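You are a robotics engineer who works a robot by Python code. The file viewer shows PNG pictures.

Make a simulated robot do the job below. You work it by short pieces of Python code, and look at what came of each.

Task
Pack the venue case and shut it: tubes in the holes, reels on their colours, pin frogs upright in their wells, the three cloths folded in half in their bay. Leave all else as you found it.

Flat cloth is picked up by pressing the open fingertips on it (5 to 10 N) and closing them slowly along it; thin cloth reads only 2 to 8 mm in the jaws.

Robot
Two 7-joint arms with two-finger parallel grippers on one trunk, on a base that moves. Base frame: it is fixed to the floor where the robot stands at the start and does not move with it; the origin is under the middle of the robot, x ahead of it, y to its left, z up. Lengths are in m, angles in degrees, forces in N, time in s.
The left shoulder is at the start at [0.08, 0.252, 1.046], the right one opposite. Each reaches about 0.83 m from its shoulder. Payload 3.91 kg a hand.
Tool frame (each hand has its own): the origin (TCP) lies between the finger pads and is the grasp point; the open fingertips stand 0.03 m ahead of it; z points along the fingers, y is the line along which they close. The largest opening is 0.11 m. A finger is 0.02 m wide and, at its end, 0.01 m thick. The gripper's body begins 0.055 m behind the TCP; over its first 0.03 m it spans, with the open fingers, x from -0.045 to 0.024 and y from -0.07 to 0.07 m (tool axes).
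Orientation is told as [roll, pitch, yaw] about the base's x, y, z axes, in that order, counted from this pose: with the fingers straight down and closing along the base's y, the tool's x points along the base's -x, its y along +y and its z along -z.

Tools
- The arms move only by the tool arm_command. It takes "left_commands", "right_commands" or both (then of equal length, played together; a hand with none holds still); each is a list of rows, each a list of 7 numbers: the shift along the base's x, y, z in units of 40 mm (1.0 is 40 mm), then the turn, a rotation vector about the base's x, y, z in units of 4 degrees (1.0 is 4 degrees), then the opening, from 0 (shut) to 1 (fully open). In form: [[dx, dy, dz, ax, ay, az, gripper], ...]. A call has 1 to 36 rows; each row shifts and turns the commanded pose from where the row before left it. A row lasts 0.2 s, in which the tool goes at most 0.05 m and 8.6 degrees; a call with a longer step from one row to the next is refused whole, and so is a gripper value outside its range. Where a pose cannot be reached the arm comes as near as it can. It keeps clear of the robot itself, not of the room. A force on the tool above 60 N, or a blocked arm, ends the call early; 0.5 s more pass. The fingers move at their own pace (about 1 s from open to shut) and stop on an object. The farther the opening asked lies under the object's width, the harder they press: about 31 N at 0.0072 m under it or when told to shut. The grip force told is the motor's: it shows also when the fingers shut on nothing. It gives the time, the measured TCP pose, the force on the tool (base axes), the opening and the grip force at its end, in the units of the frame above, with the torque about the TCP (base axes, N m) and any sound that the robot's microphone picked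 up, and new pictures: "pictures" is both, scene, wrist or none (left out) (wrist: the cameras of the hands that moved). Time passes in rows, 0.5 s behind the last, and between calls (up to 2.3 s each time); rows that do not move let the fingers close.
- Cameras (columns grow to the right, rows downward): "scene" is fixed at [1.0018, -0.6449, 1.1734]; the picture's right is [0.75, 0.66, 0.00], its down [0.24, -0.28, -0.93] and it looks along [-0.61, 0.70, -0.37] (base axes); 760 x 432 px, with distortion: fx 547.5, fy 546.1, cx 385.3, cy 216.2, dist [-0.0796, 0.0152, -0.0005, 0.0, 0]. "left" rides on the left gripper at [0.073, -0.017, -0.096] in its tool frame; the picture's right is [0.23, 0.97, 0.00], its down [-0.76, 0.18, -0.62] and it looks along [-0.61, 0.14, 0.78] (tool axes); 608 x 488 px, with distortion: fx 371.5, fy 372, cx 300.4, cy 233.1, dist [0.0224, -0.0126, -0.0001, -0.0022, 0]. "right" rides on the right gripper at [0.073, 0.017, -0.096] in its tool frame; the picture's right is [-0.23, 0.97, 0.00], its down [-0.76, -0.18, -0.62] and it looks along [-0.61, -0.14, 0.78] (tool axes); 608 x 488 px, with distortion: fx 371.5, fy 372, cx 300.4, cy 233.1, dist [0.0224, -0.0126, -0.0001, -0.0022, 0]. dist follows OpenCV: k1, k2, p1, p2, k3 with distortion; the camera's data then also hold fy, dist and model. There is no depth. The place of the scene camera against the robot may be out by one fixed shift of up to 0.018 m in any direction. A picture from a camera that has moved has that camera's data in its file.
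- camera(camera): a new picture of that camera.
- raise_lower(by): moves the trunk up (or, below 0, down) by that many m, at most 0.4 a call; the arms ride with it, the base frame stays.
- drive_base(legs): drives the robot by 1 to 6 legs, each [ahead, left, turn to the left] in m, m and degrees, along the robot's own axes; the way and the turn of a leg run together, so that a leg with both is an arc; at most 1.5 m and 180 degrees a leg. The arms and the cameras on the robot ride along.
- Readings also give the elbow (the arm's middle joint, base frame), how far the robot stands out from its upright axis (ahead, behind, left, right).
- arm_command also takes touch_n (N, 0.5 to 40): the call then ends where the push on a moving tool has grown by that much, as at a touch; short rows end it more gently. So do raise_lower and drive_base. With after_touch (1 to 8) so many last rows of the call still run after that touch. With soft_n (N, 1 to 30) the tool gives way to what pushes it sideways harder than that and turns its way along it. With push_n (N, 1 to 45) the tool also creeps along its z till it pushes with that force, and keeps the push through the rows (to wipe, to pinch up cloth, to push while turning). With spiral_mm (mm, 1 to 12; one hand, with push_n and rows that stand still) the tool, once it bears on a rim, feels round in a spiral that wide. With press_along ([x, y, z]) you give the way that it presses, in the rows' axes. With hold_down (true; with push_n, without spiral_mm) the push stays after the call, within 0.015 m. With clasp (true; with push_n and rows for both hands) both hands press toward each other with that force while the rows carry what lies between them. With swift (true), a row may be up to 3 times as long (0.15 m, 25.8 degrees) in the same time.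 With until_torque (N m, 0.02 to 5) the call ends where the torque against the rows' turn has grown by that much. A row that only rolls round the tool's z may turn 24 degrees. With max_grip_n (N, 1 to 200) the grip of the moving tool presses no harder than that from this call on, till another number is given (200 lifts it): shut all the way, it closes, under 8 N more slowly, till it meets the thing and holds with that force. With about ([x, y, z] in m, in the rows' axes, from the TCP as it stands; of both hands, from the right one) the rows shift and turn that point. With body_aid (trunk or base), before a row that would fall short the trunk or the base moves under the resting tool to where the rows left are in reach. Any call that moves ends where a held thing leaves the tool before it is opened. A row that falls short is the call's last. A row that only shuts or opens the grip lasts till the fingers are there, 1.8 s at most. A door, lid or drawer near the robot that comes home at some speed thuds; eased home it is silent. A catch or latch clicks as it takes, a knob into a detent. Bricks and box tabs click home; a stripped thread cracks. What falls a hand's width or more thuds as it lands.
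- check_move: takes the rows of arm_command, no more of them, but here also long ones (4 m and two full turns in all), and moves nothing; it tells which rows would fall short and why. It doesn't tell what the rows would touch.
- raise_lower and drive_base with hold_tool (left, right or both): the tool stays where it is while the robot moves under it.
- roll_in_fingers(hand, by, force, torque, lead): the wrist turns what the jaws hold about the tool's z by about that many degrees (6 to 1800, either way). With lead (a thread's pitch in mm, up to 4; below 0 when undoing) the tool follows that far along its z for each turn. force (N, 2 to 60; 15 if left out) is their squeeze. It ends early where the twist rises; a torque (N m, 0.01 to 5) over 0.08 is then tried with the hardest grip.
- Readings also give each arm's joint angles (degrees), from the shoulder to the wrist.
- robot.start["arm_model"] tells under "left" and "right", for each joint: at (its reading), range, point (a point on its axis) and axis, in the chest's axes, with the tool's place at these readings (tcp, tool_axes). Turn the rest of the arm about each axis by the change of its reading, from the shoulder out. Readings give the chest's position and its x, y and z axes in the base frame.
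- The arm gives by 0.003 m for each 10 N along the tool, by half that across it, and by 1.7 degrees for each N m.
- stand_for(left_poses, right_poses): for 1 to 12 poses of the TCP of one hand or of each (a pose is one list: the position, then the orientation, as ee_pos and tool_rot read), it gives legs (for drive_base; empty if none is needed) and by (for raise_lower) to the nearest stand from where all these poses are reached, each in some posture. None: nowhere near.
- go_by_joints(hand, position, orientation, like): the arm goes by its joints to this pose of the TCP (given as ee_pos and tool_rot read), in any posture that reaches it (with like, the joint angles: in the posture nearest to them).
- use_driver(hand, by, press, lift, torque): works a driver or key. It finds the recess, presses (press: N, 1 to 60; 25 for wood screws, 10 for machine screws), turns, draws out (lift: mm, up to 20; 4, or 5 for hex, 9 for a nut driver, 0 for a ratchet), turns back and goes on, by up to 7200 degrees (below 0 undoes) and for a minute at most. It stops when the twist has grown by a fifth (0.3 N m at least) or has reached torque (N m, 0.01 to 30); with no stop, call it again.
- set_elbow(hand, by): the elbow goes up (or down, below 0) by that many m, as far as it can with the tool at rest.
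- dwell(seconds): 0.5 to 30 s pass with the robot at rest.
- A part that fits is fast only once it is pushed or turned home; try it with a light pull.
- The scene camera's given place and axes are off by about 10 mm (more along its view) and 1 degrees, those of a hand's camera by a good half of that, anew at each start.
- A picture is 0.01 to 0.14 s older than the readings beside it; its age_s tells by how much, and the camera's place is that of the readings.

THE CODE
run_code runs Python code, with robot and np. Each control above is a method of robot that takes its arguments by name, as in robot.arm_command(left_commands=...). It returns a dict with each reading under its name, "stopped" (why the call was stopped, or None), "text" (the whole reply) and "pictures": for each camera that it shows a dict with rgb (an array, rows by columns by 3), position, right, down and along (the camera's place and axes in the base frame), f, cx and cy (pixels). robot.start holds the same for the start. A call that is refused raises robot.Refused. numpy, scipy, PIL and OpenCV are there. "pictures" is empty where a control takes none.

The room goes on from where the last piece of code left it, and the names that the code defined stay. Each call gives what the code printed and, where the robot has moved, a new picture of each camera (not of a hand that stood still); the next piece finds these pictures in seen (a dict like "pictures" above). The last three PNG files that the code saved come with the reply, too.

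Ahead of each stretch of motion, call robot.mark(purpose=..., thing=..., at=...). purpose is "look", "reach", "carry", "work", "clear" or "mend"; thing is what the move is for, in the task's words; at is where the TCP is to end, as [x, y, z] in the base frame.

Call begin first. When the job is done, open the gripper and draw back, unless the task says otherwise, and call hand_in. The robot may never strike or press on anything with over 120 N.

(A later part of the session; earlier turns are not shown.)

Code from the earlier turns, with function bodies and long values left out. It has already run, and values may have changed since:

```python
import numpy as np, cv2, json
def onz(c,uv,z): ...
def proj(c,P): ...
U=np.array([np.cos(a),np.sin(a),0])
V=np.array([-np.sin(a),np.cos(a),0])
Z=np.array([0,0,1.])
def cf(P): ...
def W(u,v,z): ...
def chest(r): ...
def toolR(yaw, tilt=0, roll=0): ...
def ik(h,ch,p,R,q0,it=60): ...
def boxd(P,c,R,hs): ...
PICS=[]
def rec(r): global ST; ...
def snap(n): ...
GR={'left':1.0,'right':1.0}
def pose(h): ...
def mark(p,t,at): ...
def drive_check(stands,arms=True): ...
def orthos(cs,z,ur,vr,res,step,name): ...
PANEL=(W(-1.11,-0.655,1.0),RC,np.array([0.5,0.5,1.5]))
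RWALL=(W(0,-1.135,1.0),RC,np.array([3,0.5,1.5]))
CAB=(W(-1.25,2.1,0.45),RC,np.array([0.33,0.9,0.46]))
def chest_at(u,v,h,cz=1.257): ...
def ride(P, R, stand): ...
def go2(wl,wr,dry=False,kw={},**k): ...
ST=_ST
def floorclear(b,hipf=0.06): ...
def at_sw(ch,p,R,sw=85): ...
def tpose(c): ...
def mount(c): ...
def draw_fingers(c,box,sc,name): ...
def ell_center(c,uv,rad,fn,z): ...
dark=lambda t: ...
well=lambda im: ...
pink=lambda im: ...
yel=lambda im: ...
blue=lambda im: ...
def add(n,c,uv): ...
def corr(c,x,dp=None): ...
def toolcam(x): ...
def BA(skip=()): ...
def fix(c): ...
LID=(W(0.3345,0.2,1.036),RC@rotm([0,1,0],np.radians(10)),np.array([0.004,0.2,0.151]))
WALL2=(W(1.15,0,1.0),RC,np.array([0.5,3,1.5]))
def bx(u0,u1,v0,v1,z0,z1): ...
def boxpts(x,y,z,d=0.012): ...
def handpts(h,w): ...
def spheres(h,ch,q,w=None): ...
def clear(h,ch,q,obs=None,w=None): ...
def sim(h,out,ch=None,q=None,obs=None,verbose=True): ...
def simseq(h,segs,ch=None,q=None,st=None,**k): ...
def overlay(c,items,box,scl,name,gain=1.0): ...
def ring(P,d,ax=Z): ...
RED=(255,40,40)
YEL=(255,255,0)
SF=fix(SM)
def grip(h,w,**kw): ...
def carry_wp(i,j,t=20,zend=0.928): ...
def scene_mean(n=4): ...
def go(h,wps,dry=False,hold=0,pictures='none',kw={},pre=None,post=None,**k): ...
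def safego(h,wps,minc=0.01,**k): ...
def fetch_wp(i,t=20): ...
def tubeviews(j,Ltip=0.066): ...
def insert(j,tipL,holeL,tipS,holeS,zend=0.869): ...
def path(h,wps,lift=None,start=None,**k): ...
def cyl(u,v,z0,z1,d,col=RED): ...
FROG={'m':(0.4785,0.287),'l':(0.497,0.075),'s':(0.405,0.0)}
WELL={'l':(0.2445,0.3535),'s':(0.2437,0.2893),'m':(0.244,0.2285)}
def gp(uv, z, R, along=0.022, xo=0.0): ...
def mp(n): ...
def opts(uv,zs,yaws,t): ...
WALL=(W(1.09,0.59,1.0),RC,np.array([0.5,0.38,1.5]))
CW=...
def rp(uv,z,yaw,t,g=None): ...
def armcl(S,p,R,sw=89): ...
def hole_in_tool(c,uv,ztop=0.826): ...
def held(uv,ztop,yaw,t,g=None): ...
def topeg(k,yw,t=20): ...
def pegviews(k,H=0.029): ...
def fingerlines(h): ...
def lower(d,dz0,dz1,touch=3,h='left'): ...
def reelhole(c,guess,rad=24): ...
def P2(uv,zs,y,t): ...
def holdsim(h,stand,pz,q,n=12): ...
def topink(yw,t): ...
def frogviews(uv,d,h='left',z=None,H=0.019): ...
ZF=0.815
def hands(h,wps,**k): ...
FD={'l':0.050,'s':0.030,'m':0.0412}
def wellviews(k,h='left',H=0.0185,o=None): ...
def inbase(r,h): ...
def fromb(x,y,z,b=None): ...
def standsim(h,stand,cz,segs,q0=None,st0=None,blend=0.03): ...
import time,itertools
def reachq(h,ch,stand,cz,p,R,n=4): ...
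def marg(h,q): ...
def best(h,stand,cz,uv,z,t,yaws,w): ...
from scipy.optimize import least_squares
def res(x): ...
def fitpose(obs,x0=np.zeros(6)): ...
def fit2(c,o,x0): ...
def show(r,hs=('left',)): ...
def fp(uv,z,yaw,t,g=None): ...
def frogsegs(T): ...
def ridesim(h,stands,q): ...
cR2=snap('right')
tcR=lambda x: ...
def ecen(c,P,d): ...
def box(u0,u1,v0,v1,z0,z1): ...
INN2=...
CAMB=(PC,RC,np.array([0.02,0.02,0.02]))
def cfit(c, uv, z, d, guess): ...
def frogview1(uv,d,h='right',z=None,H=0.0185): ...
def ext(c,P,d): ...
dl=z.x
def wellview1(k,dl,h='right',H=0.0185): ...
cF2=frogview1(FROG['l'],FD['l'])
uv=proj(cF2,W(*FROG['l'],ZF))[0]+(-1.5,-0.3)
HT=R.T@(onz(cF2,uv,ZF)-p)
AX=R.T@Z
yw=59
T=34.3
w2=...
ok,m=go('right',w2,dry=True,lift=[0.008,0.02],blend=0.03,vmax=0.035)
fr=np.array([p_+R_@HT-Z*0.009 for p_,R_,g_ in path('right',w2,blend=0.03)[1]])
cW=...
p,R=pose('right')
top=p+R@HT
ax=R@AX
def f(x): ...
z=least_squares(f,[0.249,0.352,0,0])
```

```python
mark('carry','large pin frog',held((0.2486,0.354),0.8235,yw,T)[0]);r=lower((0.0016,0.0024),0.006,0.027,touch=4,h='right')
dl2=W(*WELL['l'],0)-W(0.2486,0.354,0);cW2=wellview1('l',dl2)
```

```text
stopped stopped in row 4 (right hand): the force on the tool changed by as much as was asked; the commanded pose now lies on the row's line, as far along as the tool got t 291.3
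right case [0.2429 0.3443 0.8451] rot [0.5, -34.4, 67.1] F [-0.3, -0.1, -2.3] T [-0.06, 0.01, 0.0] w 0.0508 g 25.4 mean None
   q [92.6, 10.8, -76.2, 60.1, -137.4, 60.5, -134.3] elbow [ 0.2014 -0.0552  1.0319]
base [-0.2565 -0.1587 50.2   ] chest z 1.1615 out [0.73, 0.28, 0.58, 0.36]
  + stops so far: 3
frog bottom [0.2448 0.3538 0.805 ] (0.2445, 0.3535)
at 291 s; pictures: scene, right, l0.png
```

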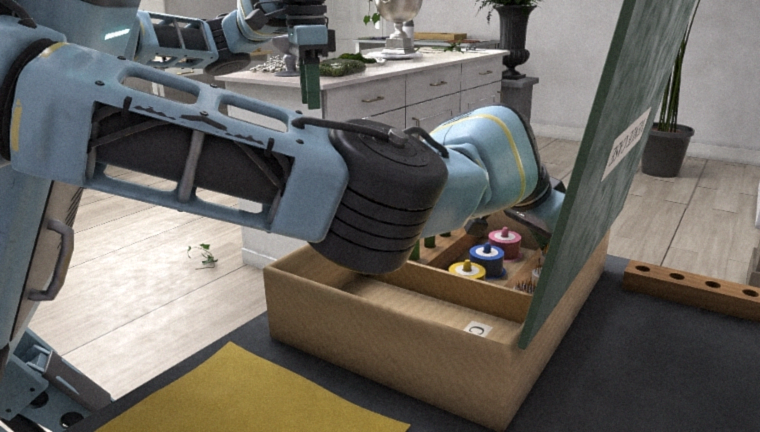

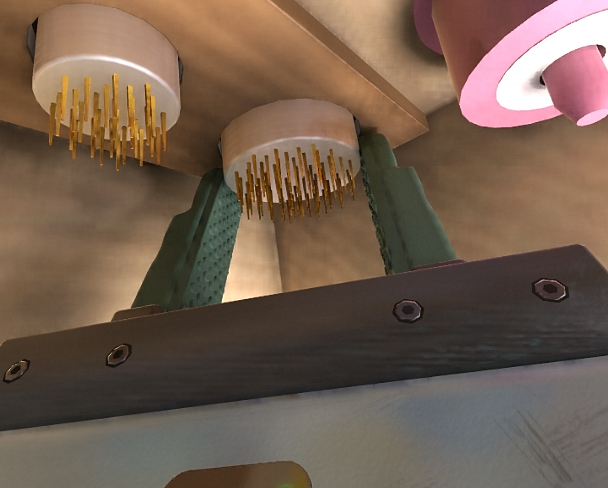

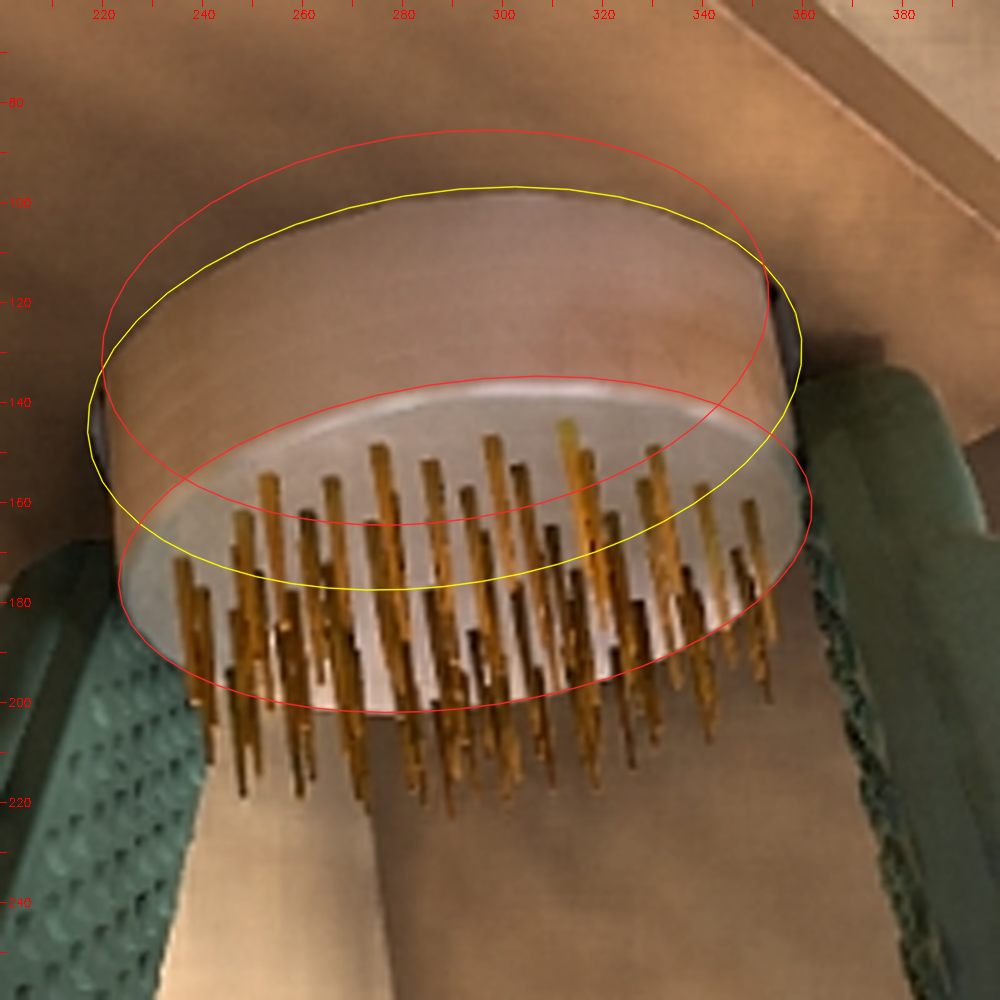

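```python
INN2.append(box(0.224,0.265,0.333,0.374,0.80,0.838))
ur,vr=(-0.1,0.62),(-0.66,0.06)
S0=dict(SF,rgb=PICS[0]['rgb'])
orthos([fix(PICS[2]),fix(PICS[10]),fix(cR2)],0.797,ur,vr,0.0013,0.1,'a.png')
orthos([S0,fix(PICS[11]),fix(PICS[12])],0.797,ur,vr,0.0013,0.1,'b.png')
```

```text
at 291 s; pictures: a.png, b.png
```

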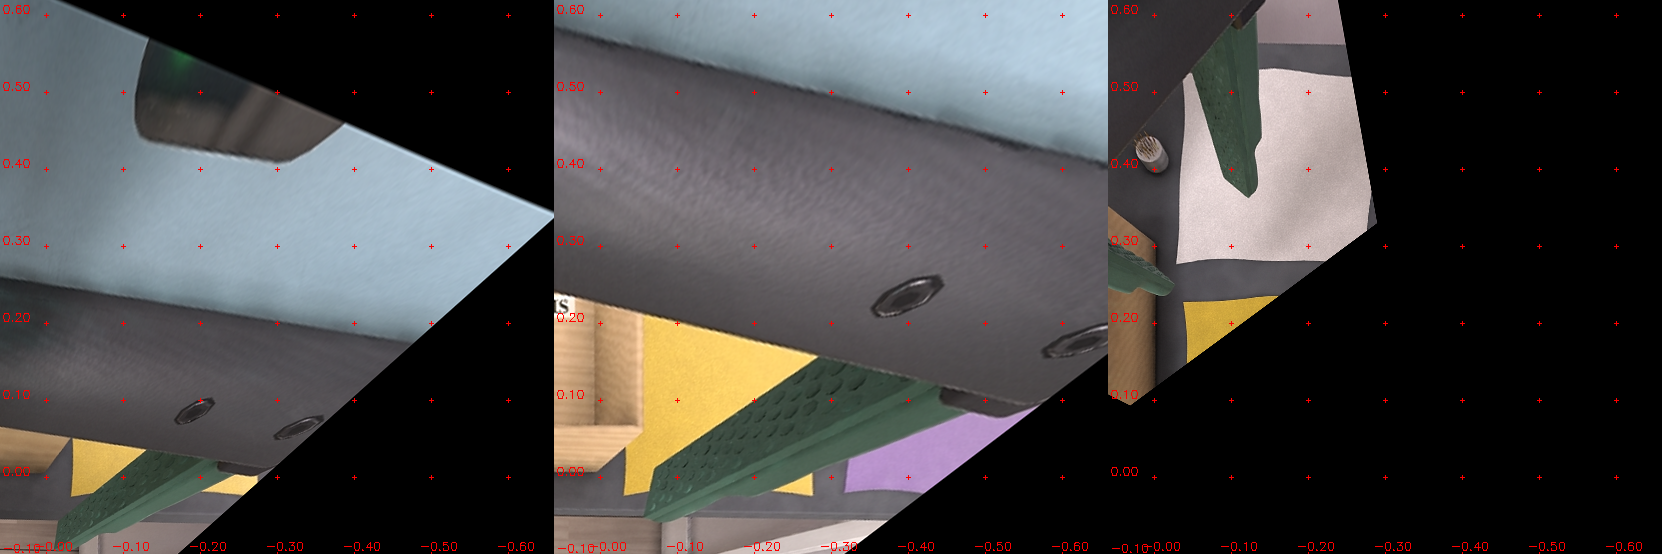

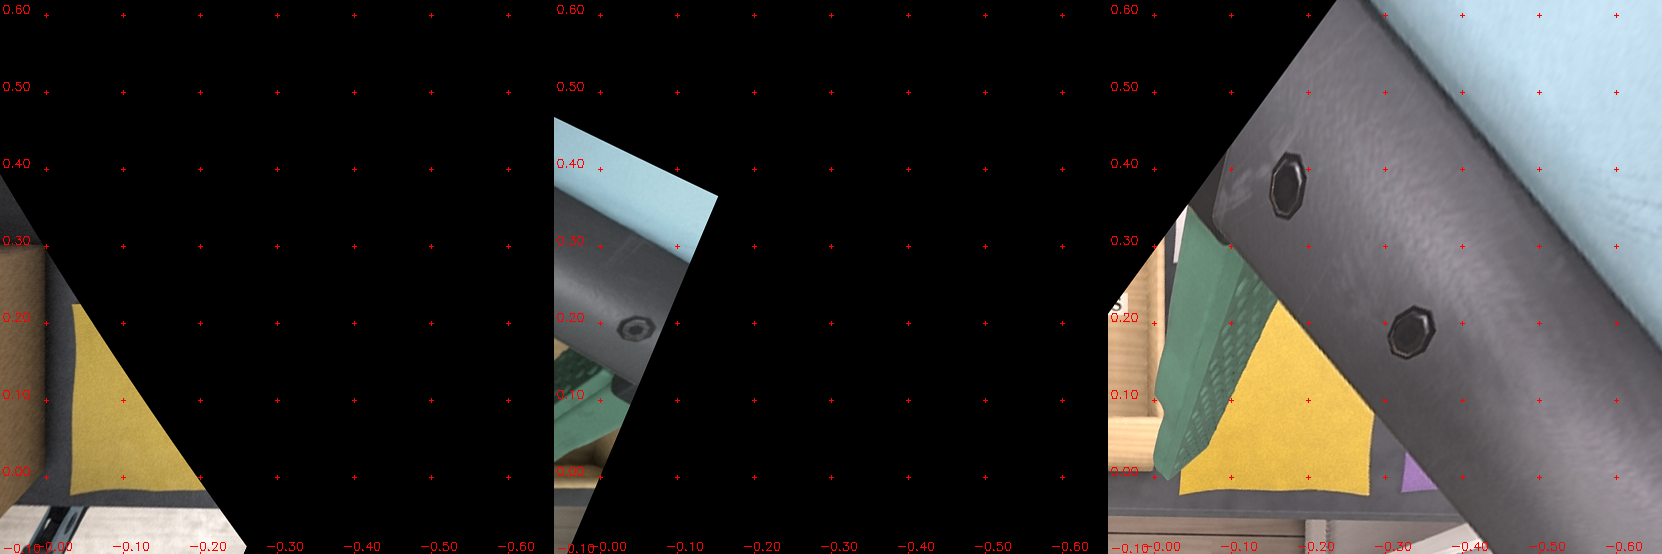

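```python
CL={'y':(0.104,-0.156),'w':(0.403,-0.155),'p':(0.106,-0.447)};BAY=(0.1525,0.094);HS=0.09
def tipp(u,v,z,yaw=0,t=0,roll=0,g=None):
    R=toolR(yaw,t,roll);return (W(u,v,z)-R[:,2]*0.03,R,g)
def torso(ch):
    cp,cR=ch;return (cp+cR@np.array([-0.01,0,-0.1]),cR,np.array([0.14,0.17,0.24]))
OB3=(LID,CW,[WALL,WALL2,PANEL,RWALL,CAB],CAMB)
def pairq(stand,cz,pl,pr):
    ch=chest_at(*stand,cz);out=[];S=[]
    for h,(p,R,_) in (('left',pl),('right',pr)):
        q,ok=reachq(h,ch,stand,cz,p,R)
        if not ok or marg(h,q)<3 or q[3]<25: return None
        s=spheres(h,ch,q,0.02);S.append(s);out.append((q,clear(h,ch,q,OB3,0.02)+[float((boxd(s[8:,:3],*torso(ch))-s[8:,3]).min())]))
    a,b_=S[0][:21],S[1][:21];d=(np.linalg.norm(a[:,None,:3]-b_[None,:,:3],axis=2)-a[:,3][:,None]-b_[:,3][None]).min()
    return out[0][0],out[1][0],np.minimum(out[0][1],out[1][1]),d
def pair(cu,cv,z,near):
    a,b_=tipp(cu-HS,cv,z),tipp(cu+HS,cv,z);return (a,b_) if near=='left' else (b_,a)
def okstand(s):
    f=floorclear(s);return f[1]>0.29 and f[2]>0.025 and s[1]>-0.345
JOBS={'y':[(*CL['y'],0.80),(*CL['y'],1.0)],'w':[(*CL['w'],0.80),(*CL['w'],0.95)],'p':[(*CL['p'],0.80),(*CL['p'],0.95)],'bay':[(BAY[0],0.15,0.81),(BAY[0],0.04,0.93),(BAY[0],0.0,1.01)]}
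t0=time.time();TAB_={}
for u in (-0.2,-0.26,-0.31,-0.36,-0.41):
 for v in (-0.3,-0.2,-0.1,0.0,0.1,0.2):
  for hd in (-45,-30,-15,0,15,30,45):
    s=(u,v,hd)
    if not okstand(s):continue
    for cz in (1.16,):
      for near in ('left','right'):
        for j,ps in JOBS.items():
            rs=[]
            for x in ps:
                r_=pairq(s,cz,*pair(*x,near))
                if r_ is None:rs=None;break
                rs.append(r_)
            if rs: TAB_[(s,cz,near,j)]=(np.min([r_[2] for r_ in rs],0),min(r_[3] for r_ in rs))
print(time.time()-t0,len(TAB_))
def good(k): 
    if k not in TAB_:return False
    c,d=TAB_[k];return c[0]>0.015 and c[2]>0.02 and c[4]>0.02 and d>0.0
for near in ('left','right'):
    rows={}
    for (s,cz,n_,j) in TAB_:
        if n_==near and good((s,cz,n_,j)): rows.setdefault(s,[]).append(j)
    print(near)
    for s,js in rows.items():
        if len(js)>1 or 'p' in js or 'w' in js: print('  ',s,js)
```

```text
21.073338508605957 156
left
right
   (-0.26, 0.1, -15) ['y', 'bay']
   (-0.26, 0.2, -30) ['y', 'bay']
at 291 s; pictures: none, as the robot has not moved
```

```python
for j in JOBS:
  for near in ('left','right'):
    L_=[(min(c[0],c[2],c[4],d+0.02),s,c.round(3),round(d,3)) for (s,cz,n_,j_),(c,d) in TAB_.items() if j_==j and n_==near]
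    print(j,near,len(L_))
    for x in sorted(L_,key=lambda x:-x[0])[:5]: print('    ',x[1:])
```

```text
y left 42
     ((-0.31, -0.3, 45), array([0.121, 0.087, 0.113, 0.104, 0.073]), np.float64(0.041))
     ((-0.31, -0.3, 30), array([0.121, 0.087, 0.085, 0.145, 0.085]), np.float64(0.041))
     ((-0.31, 0.0, 0), array([0.121, 0.08 , 0.165, 0.225, 0.056]), np.float64(0.041))
     ((-0.31, -0.1, 0), array([0.12 , 0.075, 0.146, 0.213, 0.056]), np.float64(0.041))
     ((-0.31, -0.2, 0), array([0.12 , 0.073, 0.128, 0.209, 0.056]), np.float64(0.041))
y right 43
     ((-0.31, 0.0, -15), array([0.104, 0.087, 0.125, 0.23 , 0.082]), np.float64(0.041))
     ((-0.31, 0.2, -45), array([0.083, 0.087, 0.155, 0.23 , 0.19 ]), np.float64(0.041))
     ((-0.26, 0.1, -30), array([0.066, 0.086, 0.164, 0.23 , 0.097]), np.float64(0.041))
     ((-0.36, 0.1, -30), array([0.114, 0.087, 0.109, 0.23 , 0.175]), np.float64(0.041))
     ((-0.26, 0.2, -30), array([0.109, 0.087, 0.226, 0.23 , 0.145]), np.float64(0.041))
w left 0
w right 0
p left 16
     ((-0.31, -0.2, -30), array([0.196, 0.16 , 0.007, 0.169, 0.164]), np.float64(-0.022))
     ((-0.26, -0.1, -30), array([0.212, 0.153, 0.018, 0.169, 0.161]), np.float64(-0.026))
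     ((-0.26, -0.2, -45), array([0.18 , 0.188, 0.035, 0.154, 0.136]), np.float64(-0.037))
     ((-0.31, -0.3, -30), array([ 0.181,  0.165, -0.03 ,  0.169,  0.122]), np.float64(-0.004))
     ((-0.31, -0.1, -30), array([0.239, 0.153, 0.063, 0.169, 0.176]), np.float64(-0.052))
p right 14
     ((-0.31, -0.1, -45), array([ 0.159,  0.163, -0.006,  0.149,  0.198]), np.float64(0.041))
     ((-0.26, -0.1, -45), array([ 0.125,  0.159, -0.029,  0.132,  0.179]), np.float64(0.041))
     ((-0.31, -0.2, -45), array([ 0.127,  0.159, -0.07 ,  0.133,  0.161]), np.float64(0.041))
     ((-0.26, -0.1, -30), array([ 0.194,  0.166, -0.073,  0.162,  0.16 ]), np.float64(0.041))
     ((-0.26, -0.2, -45), array([ 0.104,  0.159, -0.094,  0.113,  0.129]), np.float64(0.041))
bay left 20
     ((-0.31, -0.1, 45), array([0.017, 0.009, 0.252, 0.126, 0.072]), np.float64(0.041))
     ((-0.31, 0.0, 30), array([0.017, 0.009, 0.282, 0.174, 0.053]), np.float64(0.041))
     ((-0.31, -0.2, 45), array([0.017, 0.009, 0.171, 0.125, 0.138]), np.float64(0.041))
     ((-0.31, 0.1, 0), array([0.017, 0.009, 0.291, 0.281, 0.097]), np.float64(0.041))
     ((-0.31, -0.1, 30), array([0.017, 0.009, 0.278, 0.161, 0.1  ]), np.float64(0.041))
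bay right 21
     ((-0.36, 0.1, -15), array([0.017, 0.009, 0.174, 0.322, 0.153]), np.float64(0.041))
     ((-0.31, 0.0, 0), array([0.017, 0.009, 0.271, 0.283, 0.097]), np.float64(0.039))
     ((-0.36, 0.2, -30), array([0.017, 0.009, 0.144, 0.322, 0.182]), np.float64(0.041))
     ((-0.26, 0.2, -15), array([0.017, 0.009, 0.289, 0.322, 0.087]), np.float64(0.041))
     ((-0.2, -0.1, 15), array([0.017, 0.009, 0.248, 0.144, 0.018]), np.float64(0.02))
at 291 s; pictures: none, as the robot has not moved
```

```python
def evalstand(s,cz,ps,near='right',t=0):
    rs=[]
    for cu,cv,z in ps:
        a,b_=tipp(cu-HS,cv,z,0,t),tipp(cu+HS,cv,z,0,t)
        r_=pairq(s,cz,*((a,b_) if near=='left' else (b_,a)))
        if r_ is None:return None
        rs.append(r_)
    return np.min([r_[2] for r_ in rs],0).round(3),round(min(r_[3] for r_ in rs),3),round(min(min(marg('left',r_[0]),marg('right',r_[1])) for r_ in rs)),round(min(min(r_[0][3],r_[1][3]) for r_ in rs))
t0=time.time();A_=[];B_=[]
for cz in (1.08,1.16):
 for u in (-0.24,-0.27,-0.30,-0.33):
  for v in (0.0,0.05,0.1,0.15):
   for hd in (-28,-20,-12,-4):
    s=(u,v,hd)
    if okstand(s):
        e=evalstand(s,cz,JOBS['y']+JOBS['bay'])
        if e: 
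            p,R,_=tipp(0.313,-0.155,0.80,0,0);q,ok=reachq('right',chest_at(*s,cz),s,cz,p,R)
            A_.append((s,cz,e,ok,round(q[3])))
  for v in (-0.15,-0.1,-0.05,0.0,0.05):
   for hd in (-65,-55,-45,-37):
    s=(u,v,hd)
    if okstand(s):
        e=evalstand(s,cz,JOBS['p'])
        if e: B_.append((s,cz,e))
for x in sorted(A_,key=lambda x:-min(x[2][0][4]/0.005,x[2][2]))[:20]:print(x)
print()
for x in sorted(B_,key=lambda x:-x[2][0][2])[:14]:print(x)
print(time.time()-t0)
```

```text
((-0.24, 0.15, -28), 1.16, (array([0.017, 0.009, 0.181, 0.23 , 0.066]), np.float64(0.041), 11, 57), False, 20)
((-0.27, 0.15, -28), 1.16, (array([0.017, 0.009, 0.19 , 0.23 , 0.091]), np.float64(0.041), 10, 50), False, 2)
((-0.24, 0.1, -20), 1.16, (array([0.017, 0.009, 0.141, 0.23 , 0.047]), np.float64(0.041), 10, 61), True, 47)
((-0.27, 0.1, -20), 1.16, (array([0.017, 0.009, 0.149, 0.23 , 0.073]), np.float64(0.041), 9, 54), True, 22)
((-0.27, 0.05, -12), 1.16, (array([0.017, 0.009, 0.123, 0.23 , 0.052]), np.float64(0.041), 8, 58), True, 49)
((-0.3, 0.1, -20), 1.16, (array([0.017, 0.009, 0.158, 0.23 , 0.099]), np.float64(0.041), 8, 45), False, 2)
((-0.3, 0.15, -28), 1.16, (array([0.017, 0.009, 0.185, 0.23 , 0.115]), np.float64(0.041), 8, 40), False, 26)
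((-0.3, 0.0, -4), 1.16, (array([0.017, 0.009, 0.115, 0.23 , 0.056]), np.float64(0.041), 7, 50), True, 49)
((-0.3, 0.05, -12), 1.16, (array([0.017, 0.009, 0.13 , 0.23 , 0.079]), np.float64(0.041), 7, 48), True, 27)
((-0.33, 0.05, -12), 1.16, (array([0.017, 0.009, 0.138, 0.231, 0.106]), np.float64(0.041), 6, 34), False, 2)
((-0.33, 0.1, -20), 1.16, (array([0.017, 0.009, 0.169, 0.231, 0.125]), np.float64(0.041), 6, 31), False, 28)
((-0.27, 0.0, -4), 1.16, (array([0.017, 0.009, 0.112, 0.23 , 0.028]), np.float64(0.041), 5, 60), True, 62)
((-0.27, 0.15, -28), 1.08, (array([0.017, 0.009, 0.177, 0.23 , 0.025]), np.float64(0.041), 4, 58), False, 20)
((-0.27, 0.15, -20), 1.08, (array([0.017, 0.009, 0.163, 0.23 , 0.022]), np.float64(0.041), 4, 40), True, 51)
((-0.3, 0.1, -20), 1.08, (array([0.017, 0.009, 0.147, 0.23 , 0.033]), np.float64(0.041), 4, 54), True, 31)
((-0.33, 0.05, -12), 1.08, (array([0.017, 0.009, 0.128, 0.23 , 0.035]), np.float64(0.041), 4, 47), True, 35)
((-0.33, 0.1, -20), 1.08, (array([0.017, 0.009, 0.156, 0.23 , 0.061]), np.float64(0.041), 4, 45), False, 3)
((-0.24, 0.05, -12), 1.16, (array([0.017, 0.009, 0.118, 0.23 , 0.025]), np.float64(0.041), 4, 65), True, 63)
((-0.33, 0.0, -4), 1.16, (array([0.017, 0.009, 0.12 , 0.231, 0.083]), np.float64(0.038), 4, 36), True, 27)
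((-0.3, 0.15, -28), 1.08, (array([0.017, 0.009, 0.187, 0.23 , 0.051]), np.float64(0.041), 3, 51), False, 2)

((-0.3, 0.0, -55), 1.08, (array([0.133, 0.101, 0.083, 0.146, 0.174]), np.float64(0.041), 4, 55))
((-0.27, -0.05, -65), 1.08, (array([0.097, 0.115, 0.07 , 0.106, 0.152]), np.float64(0.041), 7, 76))
((-0.27, 0.0, -55), 1.08, (array([0.115, 0.1  , 0.07 , 0.135, 0.182]), np.float64(0.041), 7, 60))
((-0.3, -0.05, -55), 1.16, (array([0.141, 0.162, 0.066, 0.141, 0.199]), np.float64(0.041), 5, 60))
((-0.3, -0.05, -65), 1.08, (array([0.099, 0.114, 0.057, 0.118, 0.147]), np.float64(0.041), 3, 66))
((-0.27, -0.1, -65), 1.16, (array([0.103, 0.174, 0.053, 0.104, 0.178]), np.float64(0.041), 8, 73))
((-0.27, -0.05, -55), 1.16, (array([0.123, 0.16 , 0.052, 0.13 , 0.205]), np.float64(0.041), 9, 66))
((-0.3, -0.1, -65), 1.08, (array([0.097, 0.13 , 0.05 , 0.109, 0.139]), np.float64(0.041), 7, 73))
((-0.3, -0.05, -55), 1.08, (array([0.111, 0.105, 0.046, 0.132, 0.166]), np.float64(0.041), 9, 73))
((-0.3, -0.1, -65), 1.16, (array([0.109, 0.172, 0.046, 0.117, 0.174]), np.float64(0.041), 4, 63))
((-0.27, 0.0, -45), 1.08, (array([0.162, 0.103, 0.038, 0.16 , 0.161]), np.float64(0.041), 8, 35))
((-0.3, -0.15, -65), 1.16, (array([0.107, 0.18 , 0.036, 0.111, 0.155]), np.float64(0.041), 9, 69))
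((-0.27, -0.1, -65), 1.08, (array([0.099, 0.131, 0.034, 0.096, 0.128]), np.float64(0.041), 7, 82))
((-0.27, -0.05, -55), 1.08, (array([0.1  , 0.104, 0.033, 0.12 , 0.166]), np.float64(0.041), 9, 77))
8.067232608795166
at 291 s; pictures: none, as the robot has not moved
```

```python
C=(-0.265,0.08,-17)
p0,R0=pose('right');g=0.0585/0.11
P1,R1=ride(W(0.03,-0.156,0.965),toolR(0,0),C);print(cf(P1))
wp=[(p0+Z*0.075-0.012*U-0.012*V,R0,g),(W(0.17,0.2,0.975),toolR(62,18),0.5),(P1,R1,0.45)]
ok,m=go('right',wp,dry=True,pre=0.0585,lift=[0.025],blend=0.03)
if ok and m[0]>0.003:
    mark('clear','large pin frog',wp[-1][0]);r=go('right',wp,pre=0.0585,lift=[0.025],blend=0.03)
    cR3=snap('right')
    legs=drive_check([C]);drive_check([(-0.275,0.0,25),C])
```

```text
[0.0754 0.0218 0.965 ]
sim ok True lid,case,tab,wall,other [0.013 0.004 0.042 0.291 0.003 0.2   0.172] at [ 0  0  0  0  0  0 12] of 13 q [  93.   37.  -66.  133.  -96.  109. -106.] sw 110
14 rows every row is in reach
stopped None t 294.7
right case [0.0752 0.0217 0.9655] rot [-0.1, -0.1, 75.9] F [0.2, 0.5, -0.1] T [-0.07, 0.02, 0.01] w 0.0498 g 0.1 mean None
   q [104.3, 40.0, -78.0, 133.4, -92.8, 99.3, -104.9] elbow [ 0.2971 -0.1867  1.107 ]
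base [-0.2565 -0.1587 50.2   ] chest z 1.1615 out [0.46, 0.28, 0.58, 0.51]
  + stops so far: 3
[  0.064   0.245 -67.2  ] ivy,leg,edge [0.828 0.317 0.039]  left [0.085 0.12  0.212 0.335 0.127 0.232 0.527] right [0.101 0.046 0.138 0.293 0.168 0.134 0.123]
[  0.083   0.138 -25.2  ] ivy,leg,edge [0.906 0.333 0.039]  left [0.291 0.12  0.212 0.545 0.137 0.232 0.797] right [0.101 0.046 0.138 0.293 0.165 0.308 0.14 ]
[  0.016   0.081 -42.   ] ivy,leg,edge [0.828 0.36  0.102]  left [0.085 0.12  0.212 0.335 0.127 0.25  0.527] right [0.149 0.046 0.138 0.376 0.166 0.134 0.16 ]
at 295 s; pictures: scene, right
```

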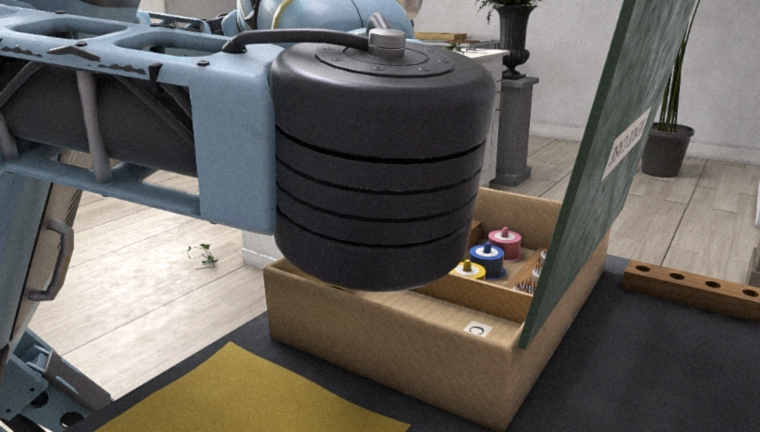

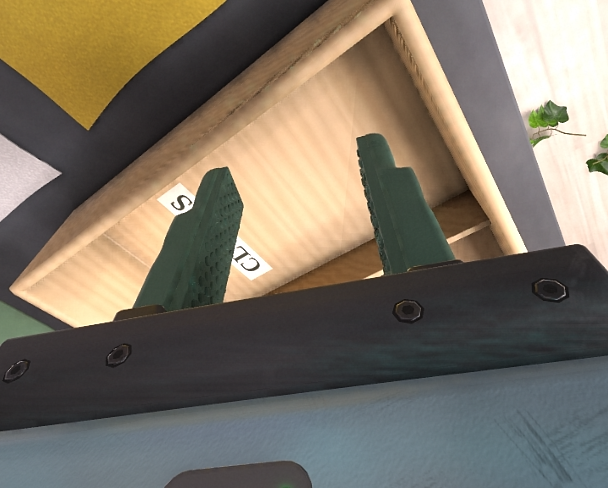

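```python
mark('reach','yellow cloth',W(0.03,-0.156,0.965))
r=rec(robot.drive_base(legs=[[float(x) for x in legs[0]]]));show(r,('left','right'))
cR4=fix(snap('right'));cL4=fix(snap('left'))
ur,vr=(-0.1,0.4),(-0.6,0.06)
orthos([cR4,dict(SF,rgb=scene_mean(3)['rgb'])],0.797,ur,vr,0.0008,0.05,'a.png')
```

```text
stopped None t 298.1
left case [0.2005 0.2069 1.04  ] rot [0.2, -0.4, -7.8] F [0.1, -0.4, 0.4] T [0.06, 0.02, 0.0] w 0.0505 g 0.1 mean None
   q [96.4, 51.9, -52.4, 123.6, 92.3, -115.1, 68.6] elbow [0.146  0.4809 1.098 ]
right case [ 0.0296 -0.1515  0.9652] rot [0.0, 0.0, 9.0] F [0.2, 0.3, 0.0] T [-0.07, 0.03, -0.01] w 0.0498 g 0.1 mean None
   q [104.2, 40.0, -78.0, 133.4, -92.8, 99.3, -104.8] elbow [-0.0742 -0.4375  1.107 ]
base [ -0.2642   0.0833 -16.5   ] chest z 1.1615 out [0.46, 0.28, 0.58, 0.51]
  + stops so far: 3
at 298 s; pictures: scene, right, left, a.png
```

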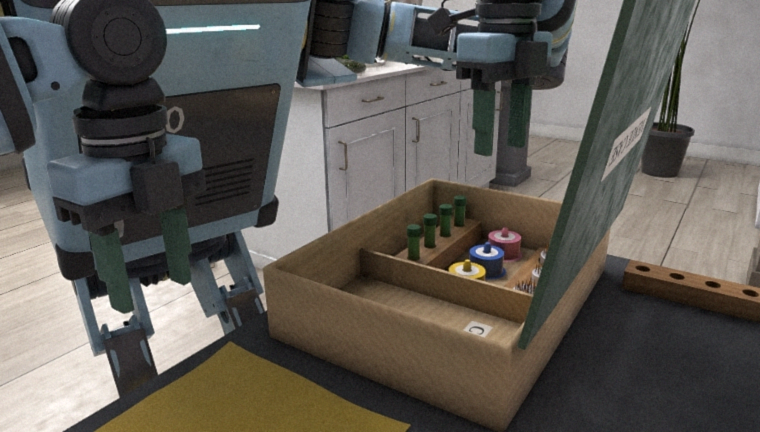

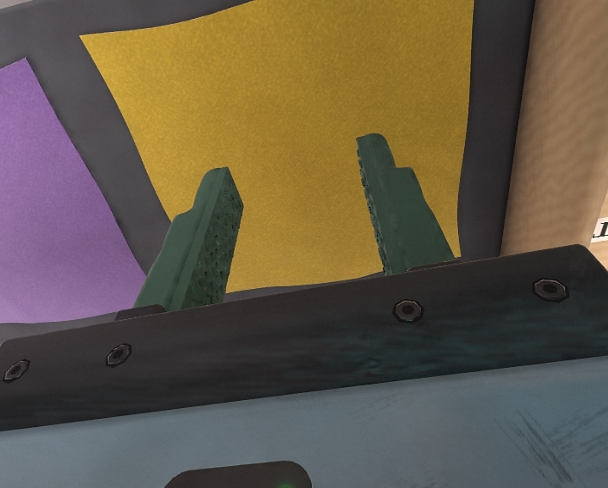

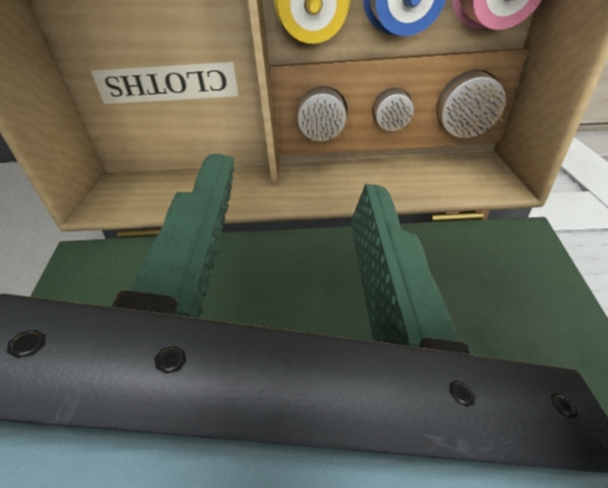

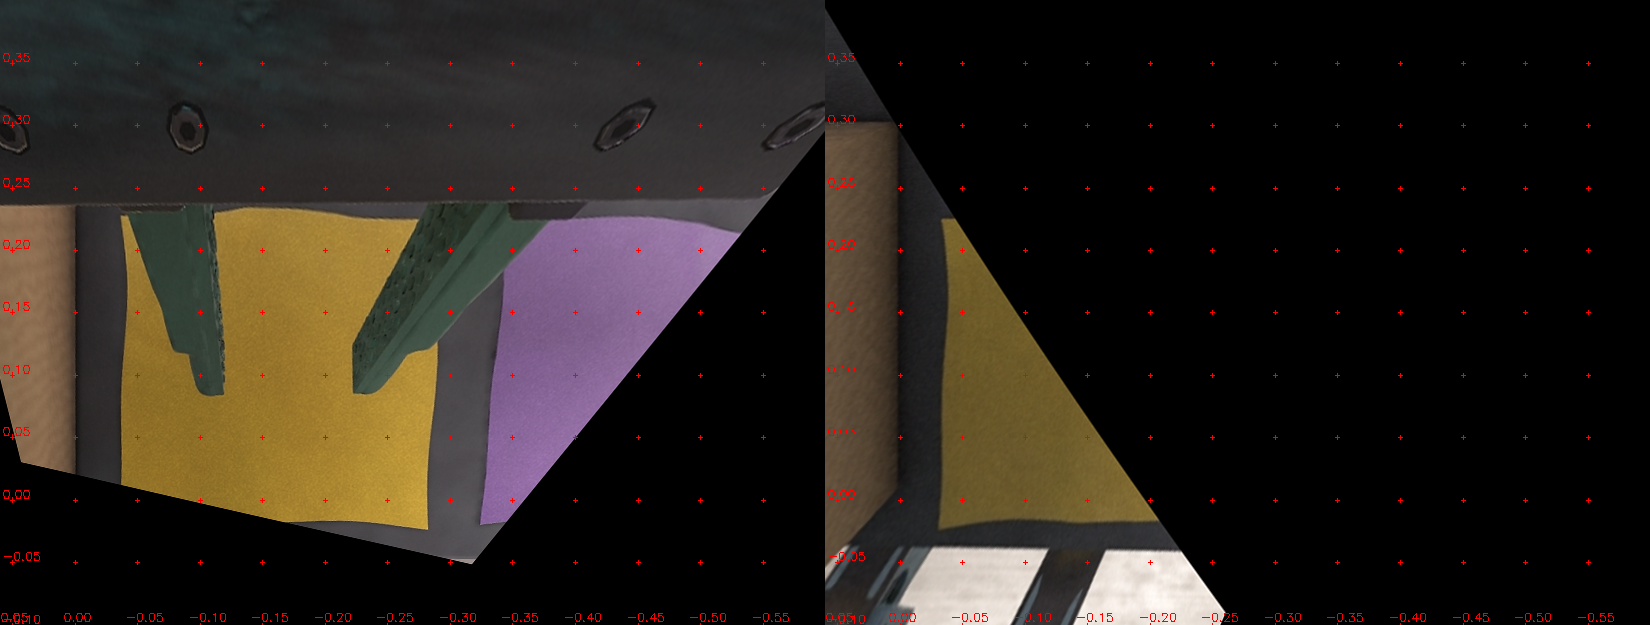

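```python
def both(wl,wr,**k):
    n=max(len(path('left',wl,**k)[1]),len(path('right',wr,**k)[1]))
    ol=path('left',wl,nrows=n,**k)[1];or_=path('right',wr,nrows=n,**k)[1];ch=chest(ST);ql=np.array(ST['left_joint angles']);qr=np.array(ST['right_joint angles']);m=[]
    for a,b_ in zip(ol,or_):
        ql,_=ik('left',ch,a[0],a[1],ql);qr,_=ik('right',ch,b_[0],b_[1],qr);A=spheres('left',ch,ql,0.05)[:21];B=spheres('right',ch,qr,0.05)[:21]
        m.append((np.linalg.norm(A[:,None,:3]-B[None,:,:3],axis=2)-A[:,3][:,None]-B[:,3][None]).min())
    print('arms apart',np.min(m).round(3))
g=0.05/0.11
wl=[(W(0.195,0.0,0.99),toolR(-5,0),g),tipp(0.198,-0.16,0.87,g=g),tipp(0.198,-0.162,0.84,g=g)]
wr=[tipp(0.016,-0.16,0.84,g=g)]
go2(wl,wr,dry=True,blend=0.04);both(wl,wr,blend=0.04)
```

```text
sim ok True lid,case,tab,wall,other [0.073 0.045 0.043 0.326 0.125 0.295 0.251] at [ 5  7 12  4 12  2 11] of 13 q [ 95.  -9. -76.  61.  65. -94.  84.] sw 114
sim ok True lid,case,tab,wall,other [0.276 0.098 0.043 0.575 0.278 0.13  0.36 ] at [ 0 12 12  0 12 12  0] of 13 q [  94.   43.  -87.  133. -109.   92. -107.] sw 99
13 every row is in reach
arms apart 0.037
at 298 s; pictures: scene
```

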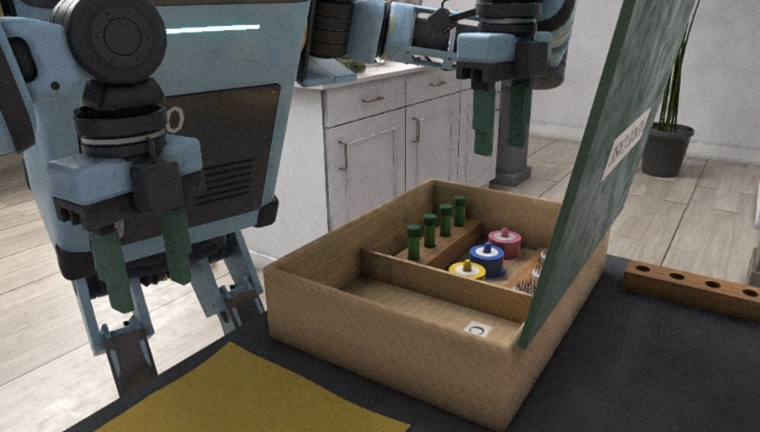

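```python
mark('reach','yellow cloth',wr[-1][0]);r=go2(wl,wr,blend=0.04)
cR5=fix(snap('right'));cL5=fix(snap('left'))
orthos([cR5,cL5],0.797,(-0.08,0.56),(-0.36,0.02),0.0006,0.05,'a.png')
def two(cu,cv,z,g=None,roll=0,hs=0.091): return tipp(cu+hs,cv,z,0,0,roll,g),tipp(cu-hs,cv,z,0,0,roll,g)
def go22(seq,**k): return go2([x[0] for x in seq],[x[1] for x in seq],**k)
seq=[two(0.107,-0.161,0.797),two(0.12,-0.15,1.0),two(0.1525,0.04,1.0),two(0.1525,0.04,0.92),two(0.1525,0.15,0.812)]
go22(seq,dry=True,blend=0.02)
```

```text
stopped None t 301.1
left case [ 0.1974 -0.1615  0.8694] rot [0.0, 0.0, 8.3] F [0.2, -0.2, 0.6] T [0.03, 0.03, 0.01] w 0.0505 g 0.0 mean None
   q [102.2, -8.1, -87.8, 61.6, 76.7, -87.4, 86.0] elbow [0.1482 0.143  1.08  ]
right case [ 0.0166 -0.16    0.8692] rot [-0.1, 0.0, 8.5] F [0.0, 0.1, 0.0] T [-0.03, 0.01, 0.0] w 0.0498 g 0.0 mean None
   q [93.6, 43.3, -86.6, 133.3, -109.4, 92.4, -107.5] elbow [-0.1025 -0.4444  1.057 ]
base [ -0.2641   0.0835 -16.5   ] chest z 1.1611 out [0.56, 0.28, 0.32, 0.52]
  + stops so far: 3
sim ok True lid,case,tab,wall,other [ 0.016  0.01   0.015  0.298 -0.003  0.269  0.224] at [18 18 18 12 18 18  5] of 19 q [ 94.  45. -84. 108.  73. -86.  79.] sw 96
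sim ok True lid,case,tab,wall,other [ 0.197  0.021  0.015  0.483 -0.003  0.132  0.311] at [18 14 18 18 18  0 10] of 19 q [  98.  -14.  -98.   93. -107.   87.  -88.] sw 100
19 every row is in reach
at 301 s; pictures: scene, right, left, a.png
```

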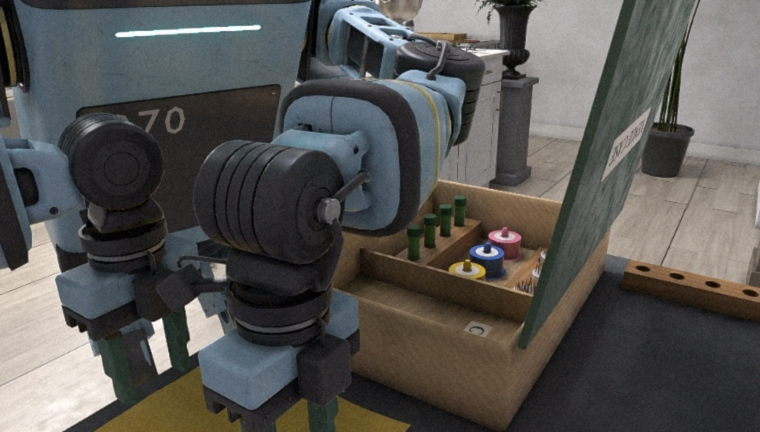

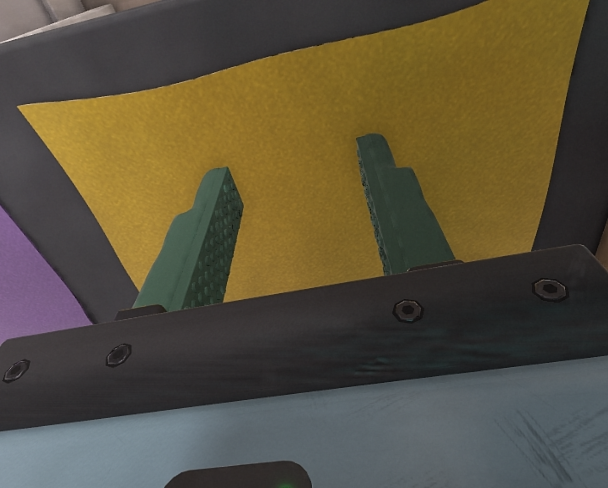

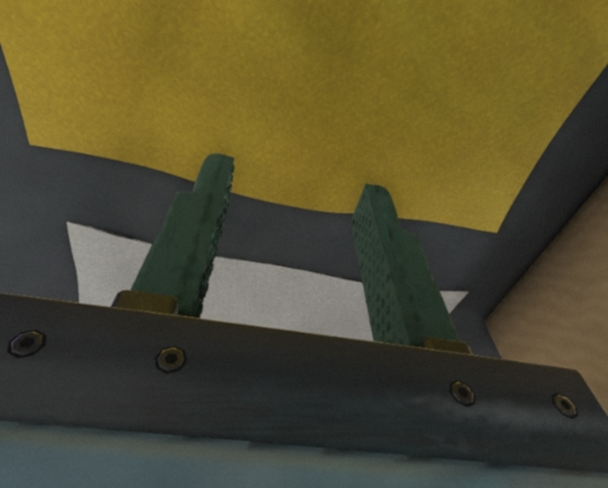

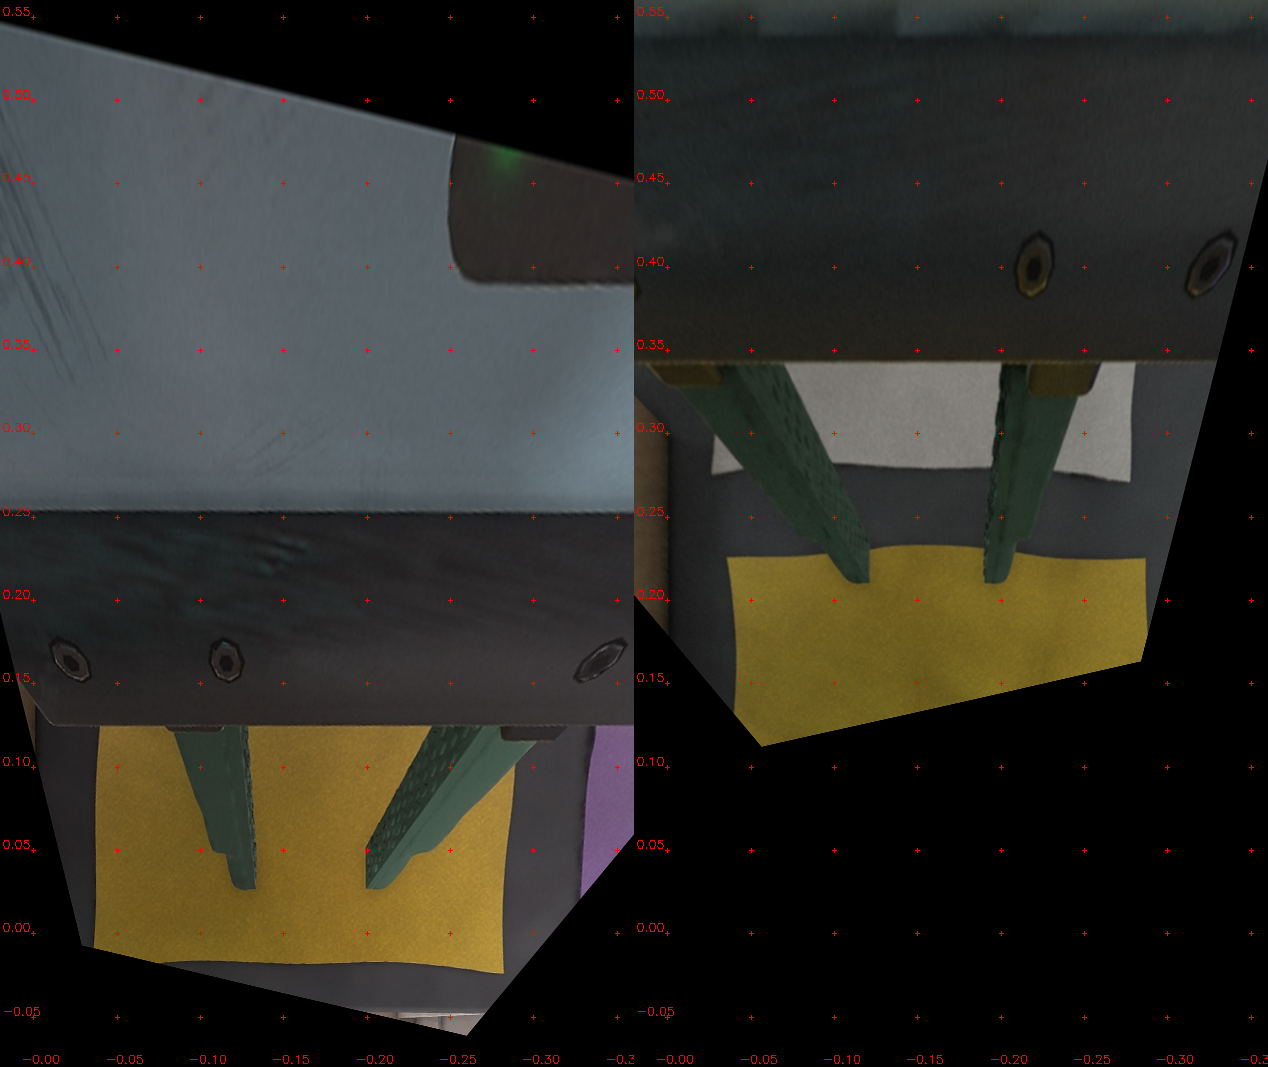

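```python
wl=[tipp(0.196,-0.163,0.803,g=g)];wr=[tipp(0.015,-0.159,0.803,g=g)]
mark('reach','yellow cloth',wr[-1][0]);r=go2(wl,wr,vmax=0.02)
def press(hs,n=7,rows=2):
    r=rec(robot.arm_command(**{h+'_commands':[[0,0,0,0,0,0,GR[h]]]*rows for h in hs},push_n=n,pictures='none'));show(r,hs);return r
r=press(('left','right'))
```

```text
stopped None t 302.3
left case [ 0.1962 -0.1632  0.8333] rot [0.0, 0.0, 8.8] F [0.3, 0.1, 0.1] T [-0.01, 0.04, 0.01] w 0.0505 g 0.1 mean None
   q [98.8, -9.3, -89.2, 58.2, 74.3, -84.4, 85.0] elbow [0.1403 0.1381 1.0609]
right case [ 0.0149 -0.158   0.833 ] rot [-0.1, 0.1, 8.6] F [0.2, 0.4, -0.1] T [-0.07, 0.03, 0.0] w 0.0498 g 0.1 mean None
   q [89.8, 42.8, -89.6, 131.0, -115.2, 89.5, -108.5] elbow [-0.1078 -0.4405  1.0388]
base [ -0.2641   0.0834 -16.5   ] chest z 1.1611 out [0.56, 0.28, 0.32, 0.52]
  + stops so far: 3
stopped None t 303.0
left case [ 0.1962 -0.1632  0.8299] rot [0.0, 0.0, 8.7] F [0.9, 0.4, 3.5] T [0.06, 0.09, 0.0] w 0.0505 g 0.1 mean [0.41, 0.31, 1.16]
   q [98.4, -9.4, -89.3, 57.8, 74.1, -84.1, 84.8] elbow [0.1391 0.1374 1.0589]
right case [ 0.0146 -0.1582  0.8297] rot [0.0, 0.0, 8.6] F [1.1, -0.4, 3.8] T [-0.01, 0.07, 0.0] w 0.0498 g 0.1 mean [0.52, 0.11, 0.82]
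   q [89.4, 42.9, -89.9, 130.7, -115.8, 89.2, -108.7] elbow [-0.109  -0.4404  1.0369]
base [ -0.2641   0.0834 -16.5   ] chest z 1.1612 out [0.56, 0.28, 0.32, 0.52]
  + stops so far: 3
at 303 s; pictures: scene, right, left
```

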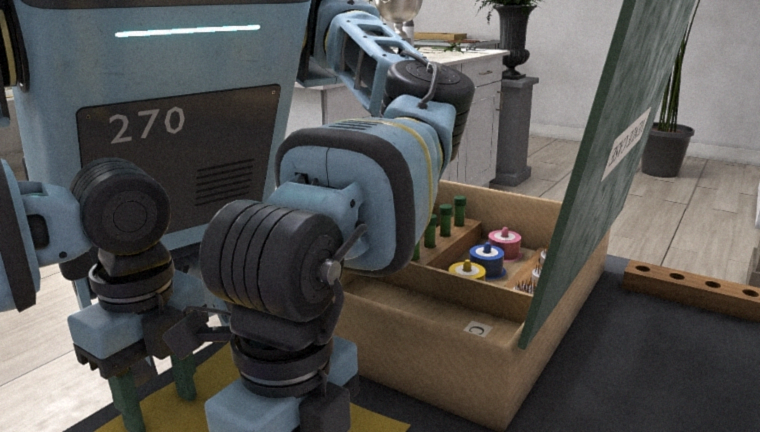

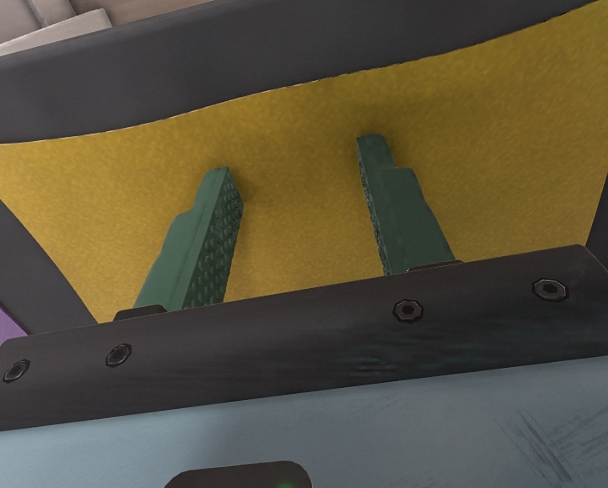

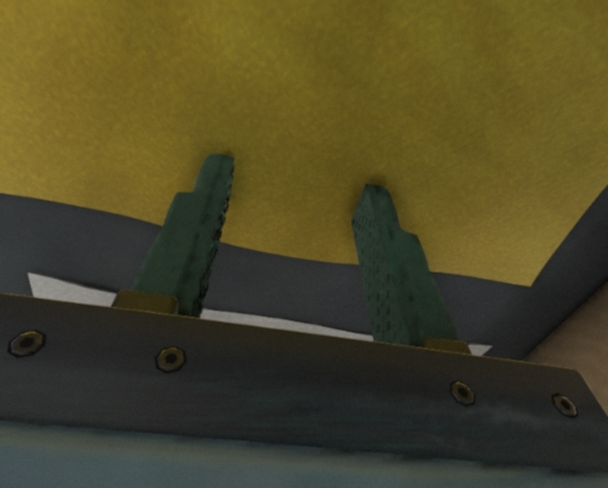

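```python
def pinch(hs,n=7,wait=3,steps=8):
    a={h+'_commands':[[0,0,0,0,0,0,GR[h]]]*wait+[[0,0,0,0,0,0,float(x)] for x in np.linspace(GR[h],0,steps+1)[1:]] for h in hs}
    r=rec(robot.arm_command(**a,push_n=n,pictures='none'))
    for h in hs: GR[h]=0.0
    show(r,hs);return r
mark('work','yellow cloth',pose('right')[0]);r=pinch(('left','right'))
```

```text
stopped None t 311.6
left case [ 0.1961 -0.1625  0.8295] rot [0.3, 0.0, 8.6] F [-1.4, 2.5, 6.9] T [0.11, 0.04, 0.02] w 0.0065 g 3.8 mean [-0.74, 2.12, 6.99]
   q [98.4, -9.6, -89.3, 57.5, 74.0, -84.4, 84.5] elbow [0.138  0.1363 1.059 ]
right case [ 0.0146 -0.1579  0.8296] rot [0.0, -0.3, 8.6] F [1.1, 1.6, 6.9] T [0.01, 0.05, -0.01] w 0.0085 g 31.2 mean [0.83, 0.93, 6.78]
   q [89.3, 43.0, -89.8, 130.9, -116.1, 89.0, -108.7] elbow [-0.1092 -0.4414  1.0371]
base [ -0.2641   0.0834 -16.5   ] chest z 1.1608 out [0.56, 0.28, 0.32, 0.52]
  + stops so far: 3
at 312 s; pictures: scene, right, left
```

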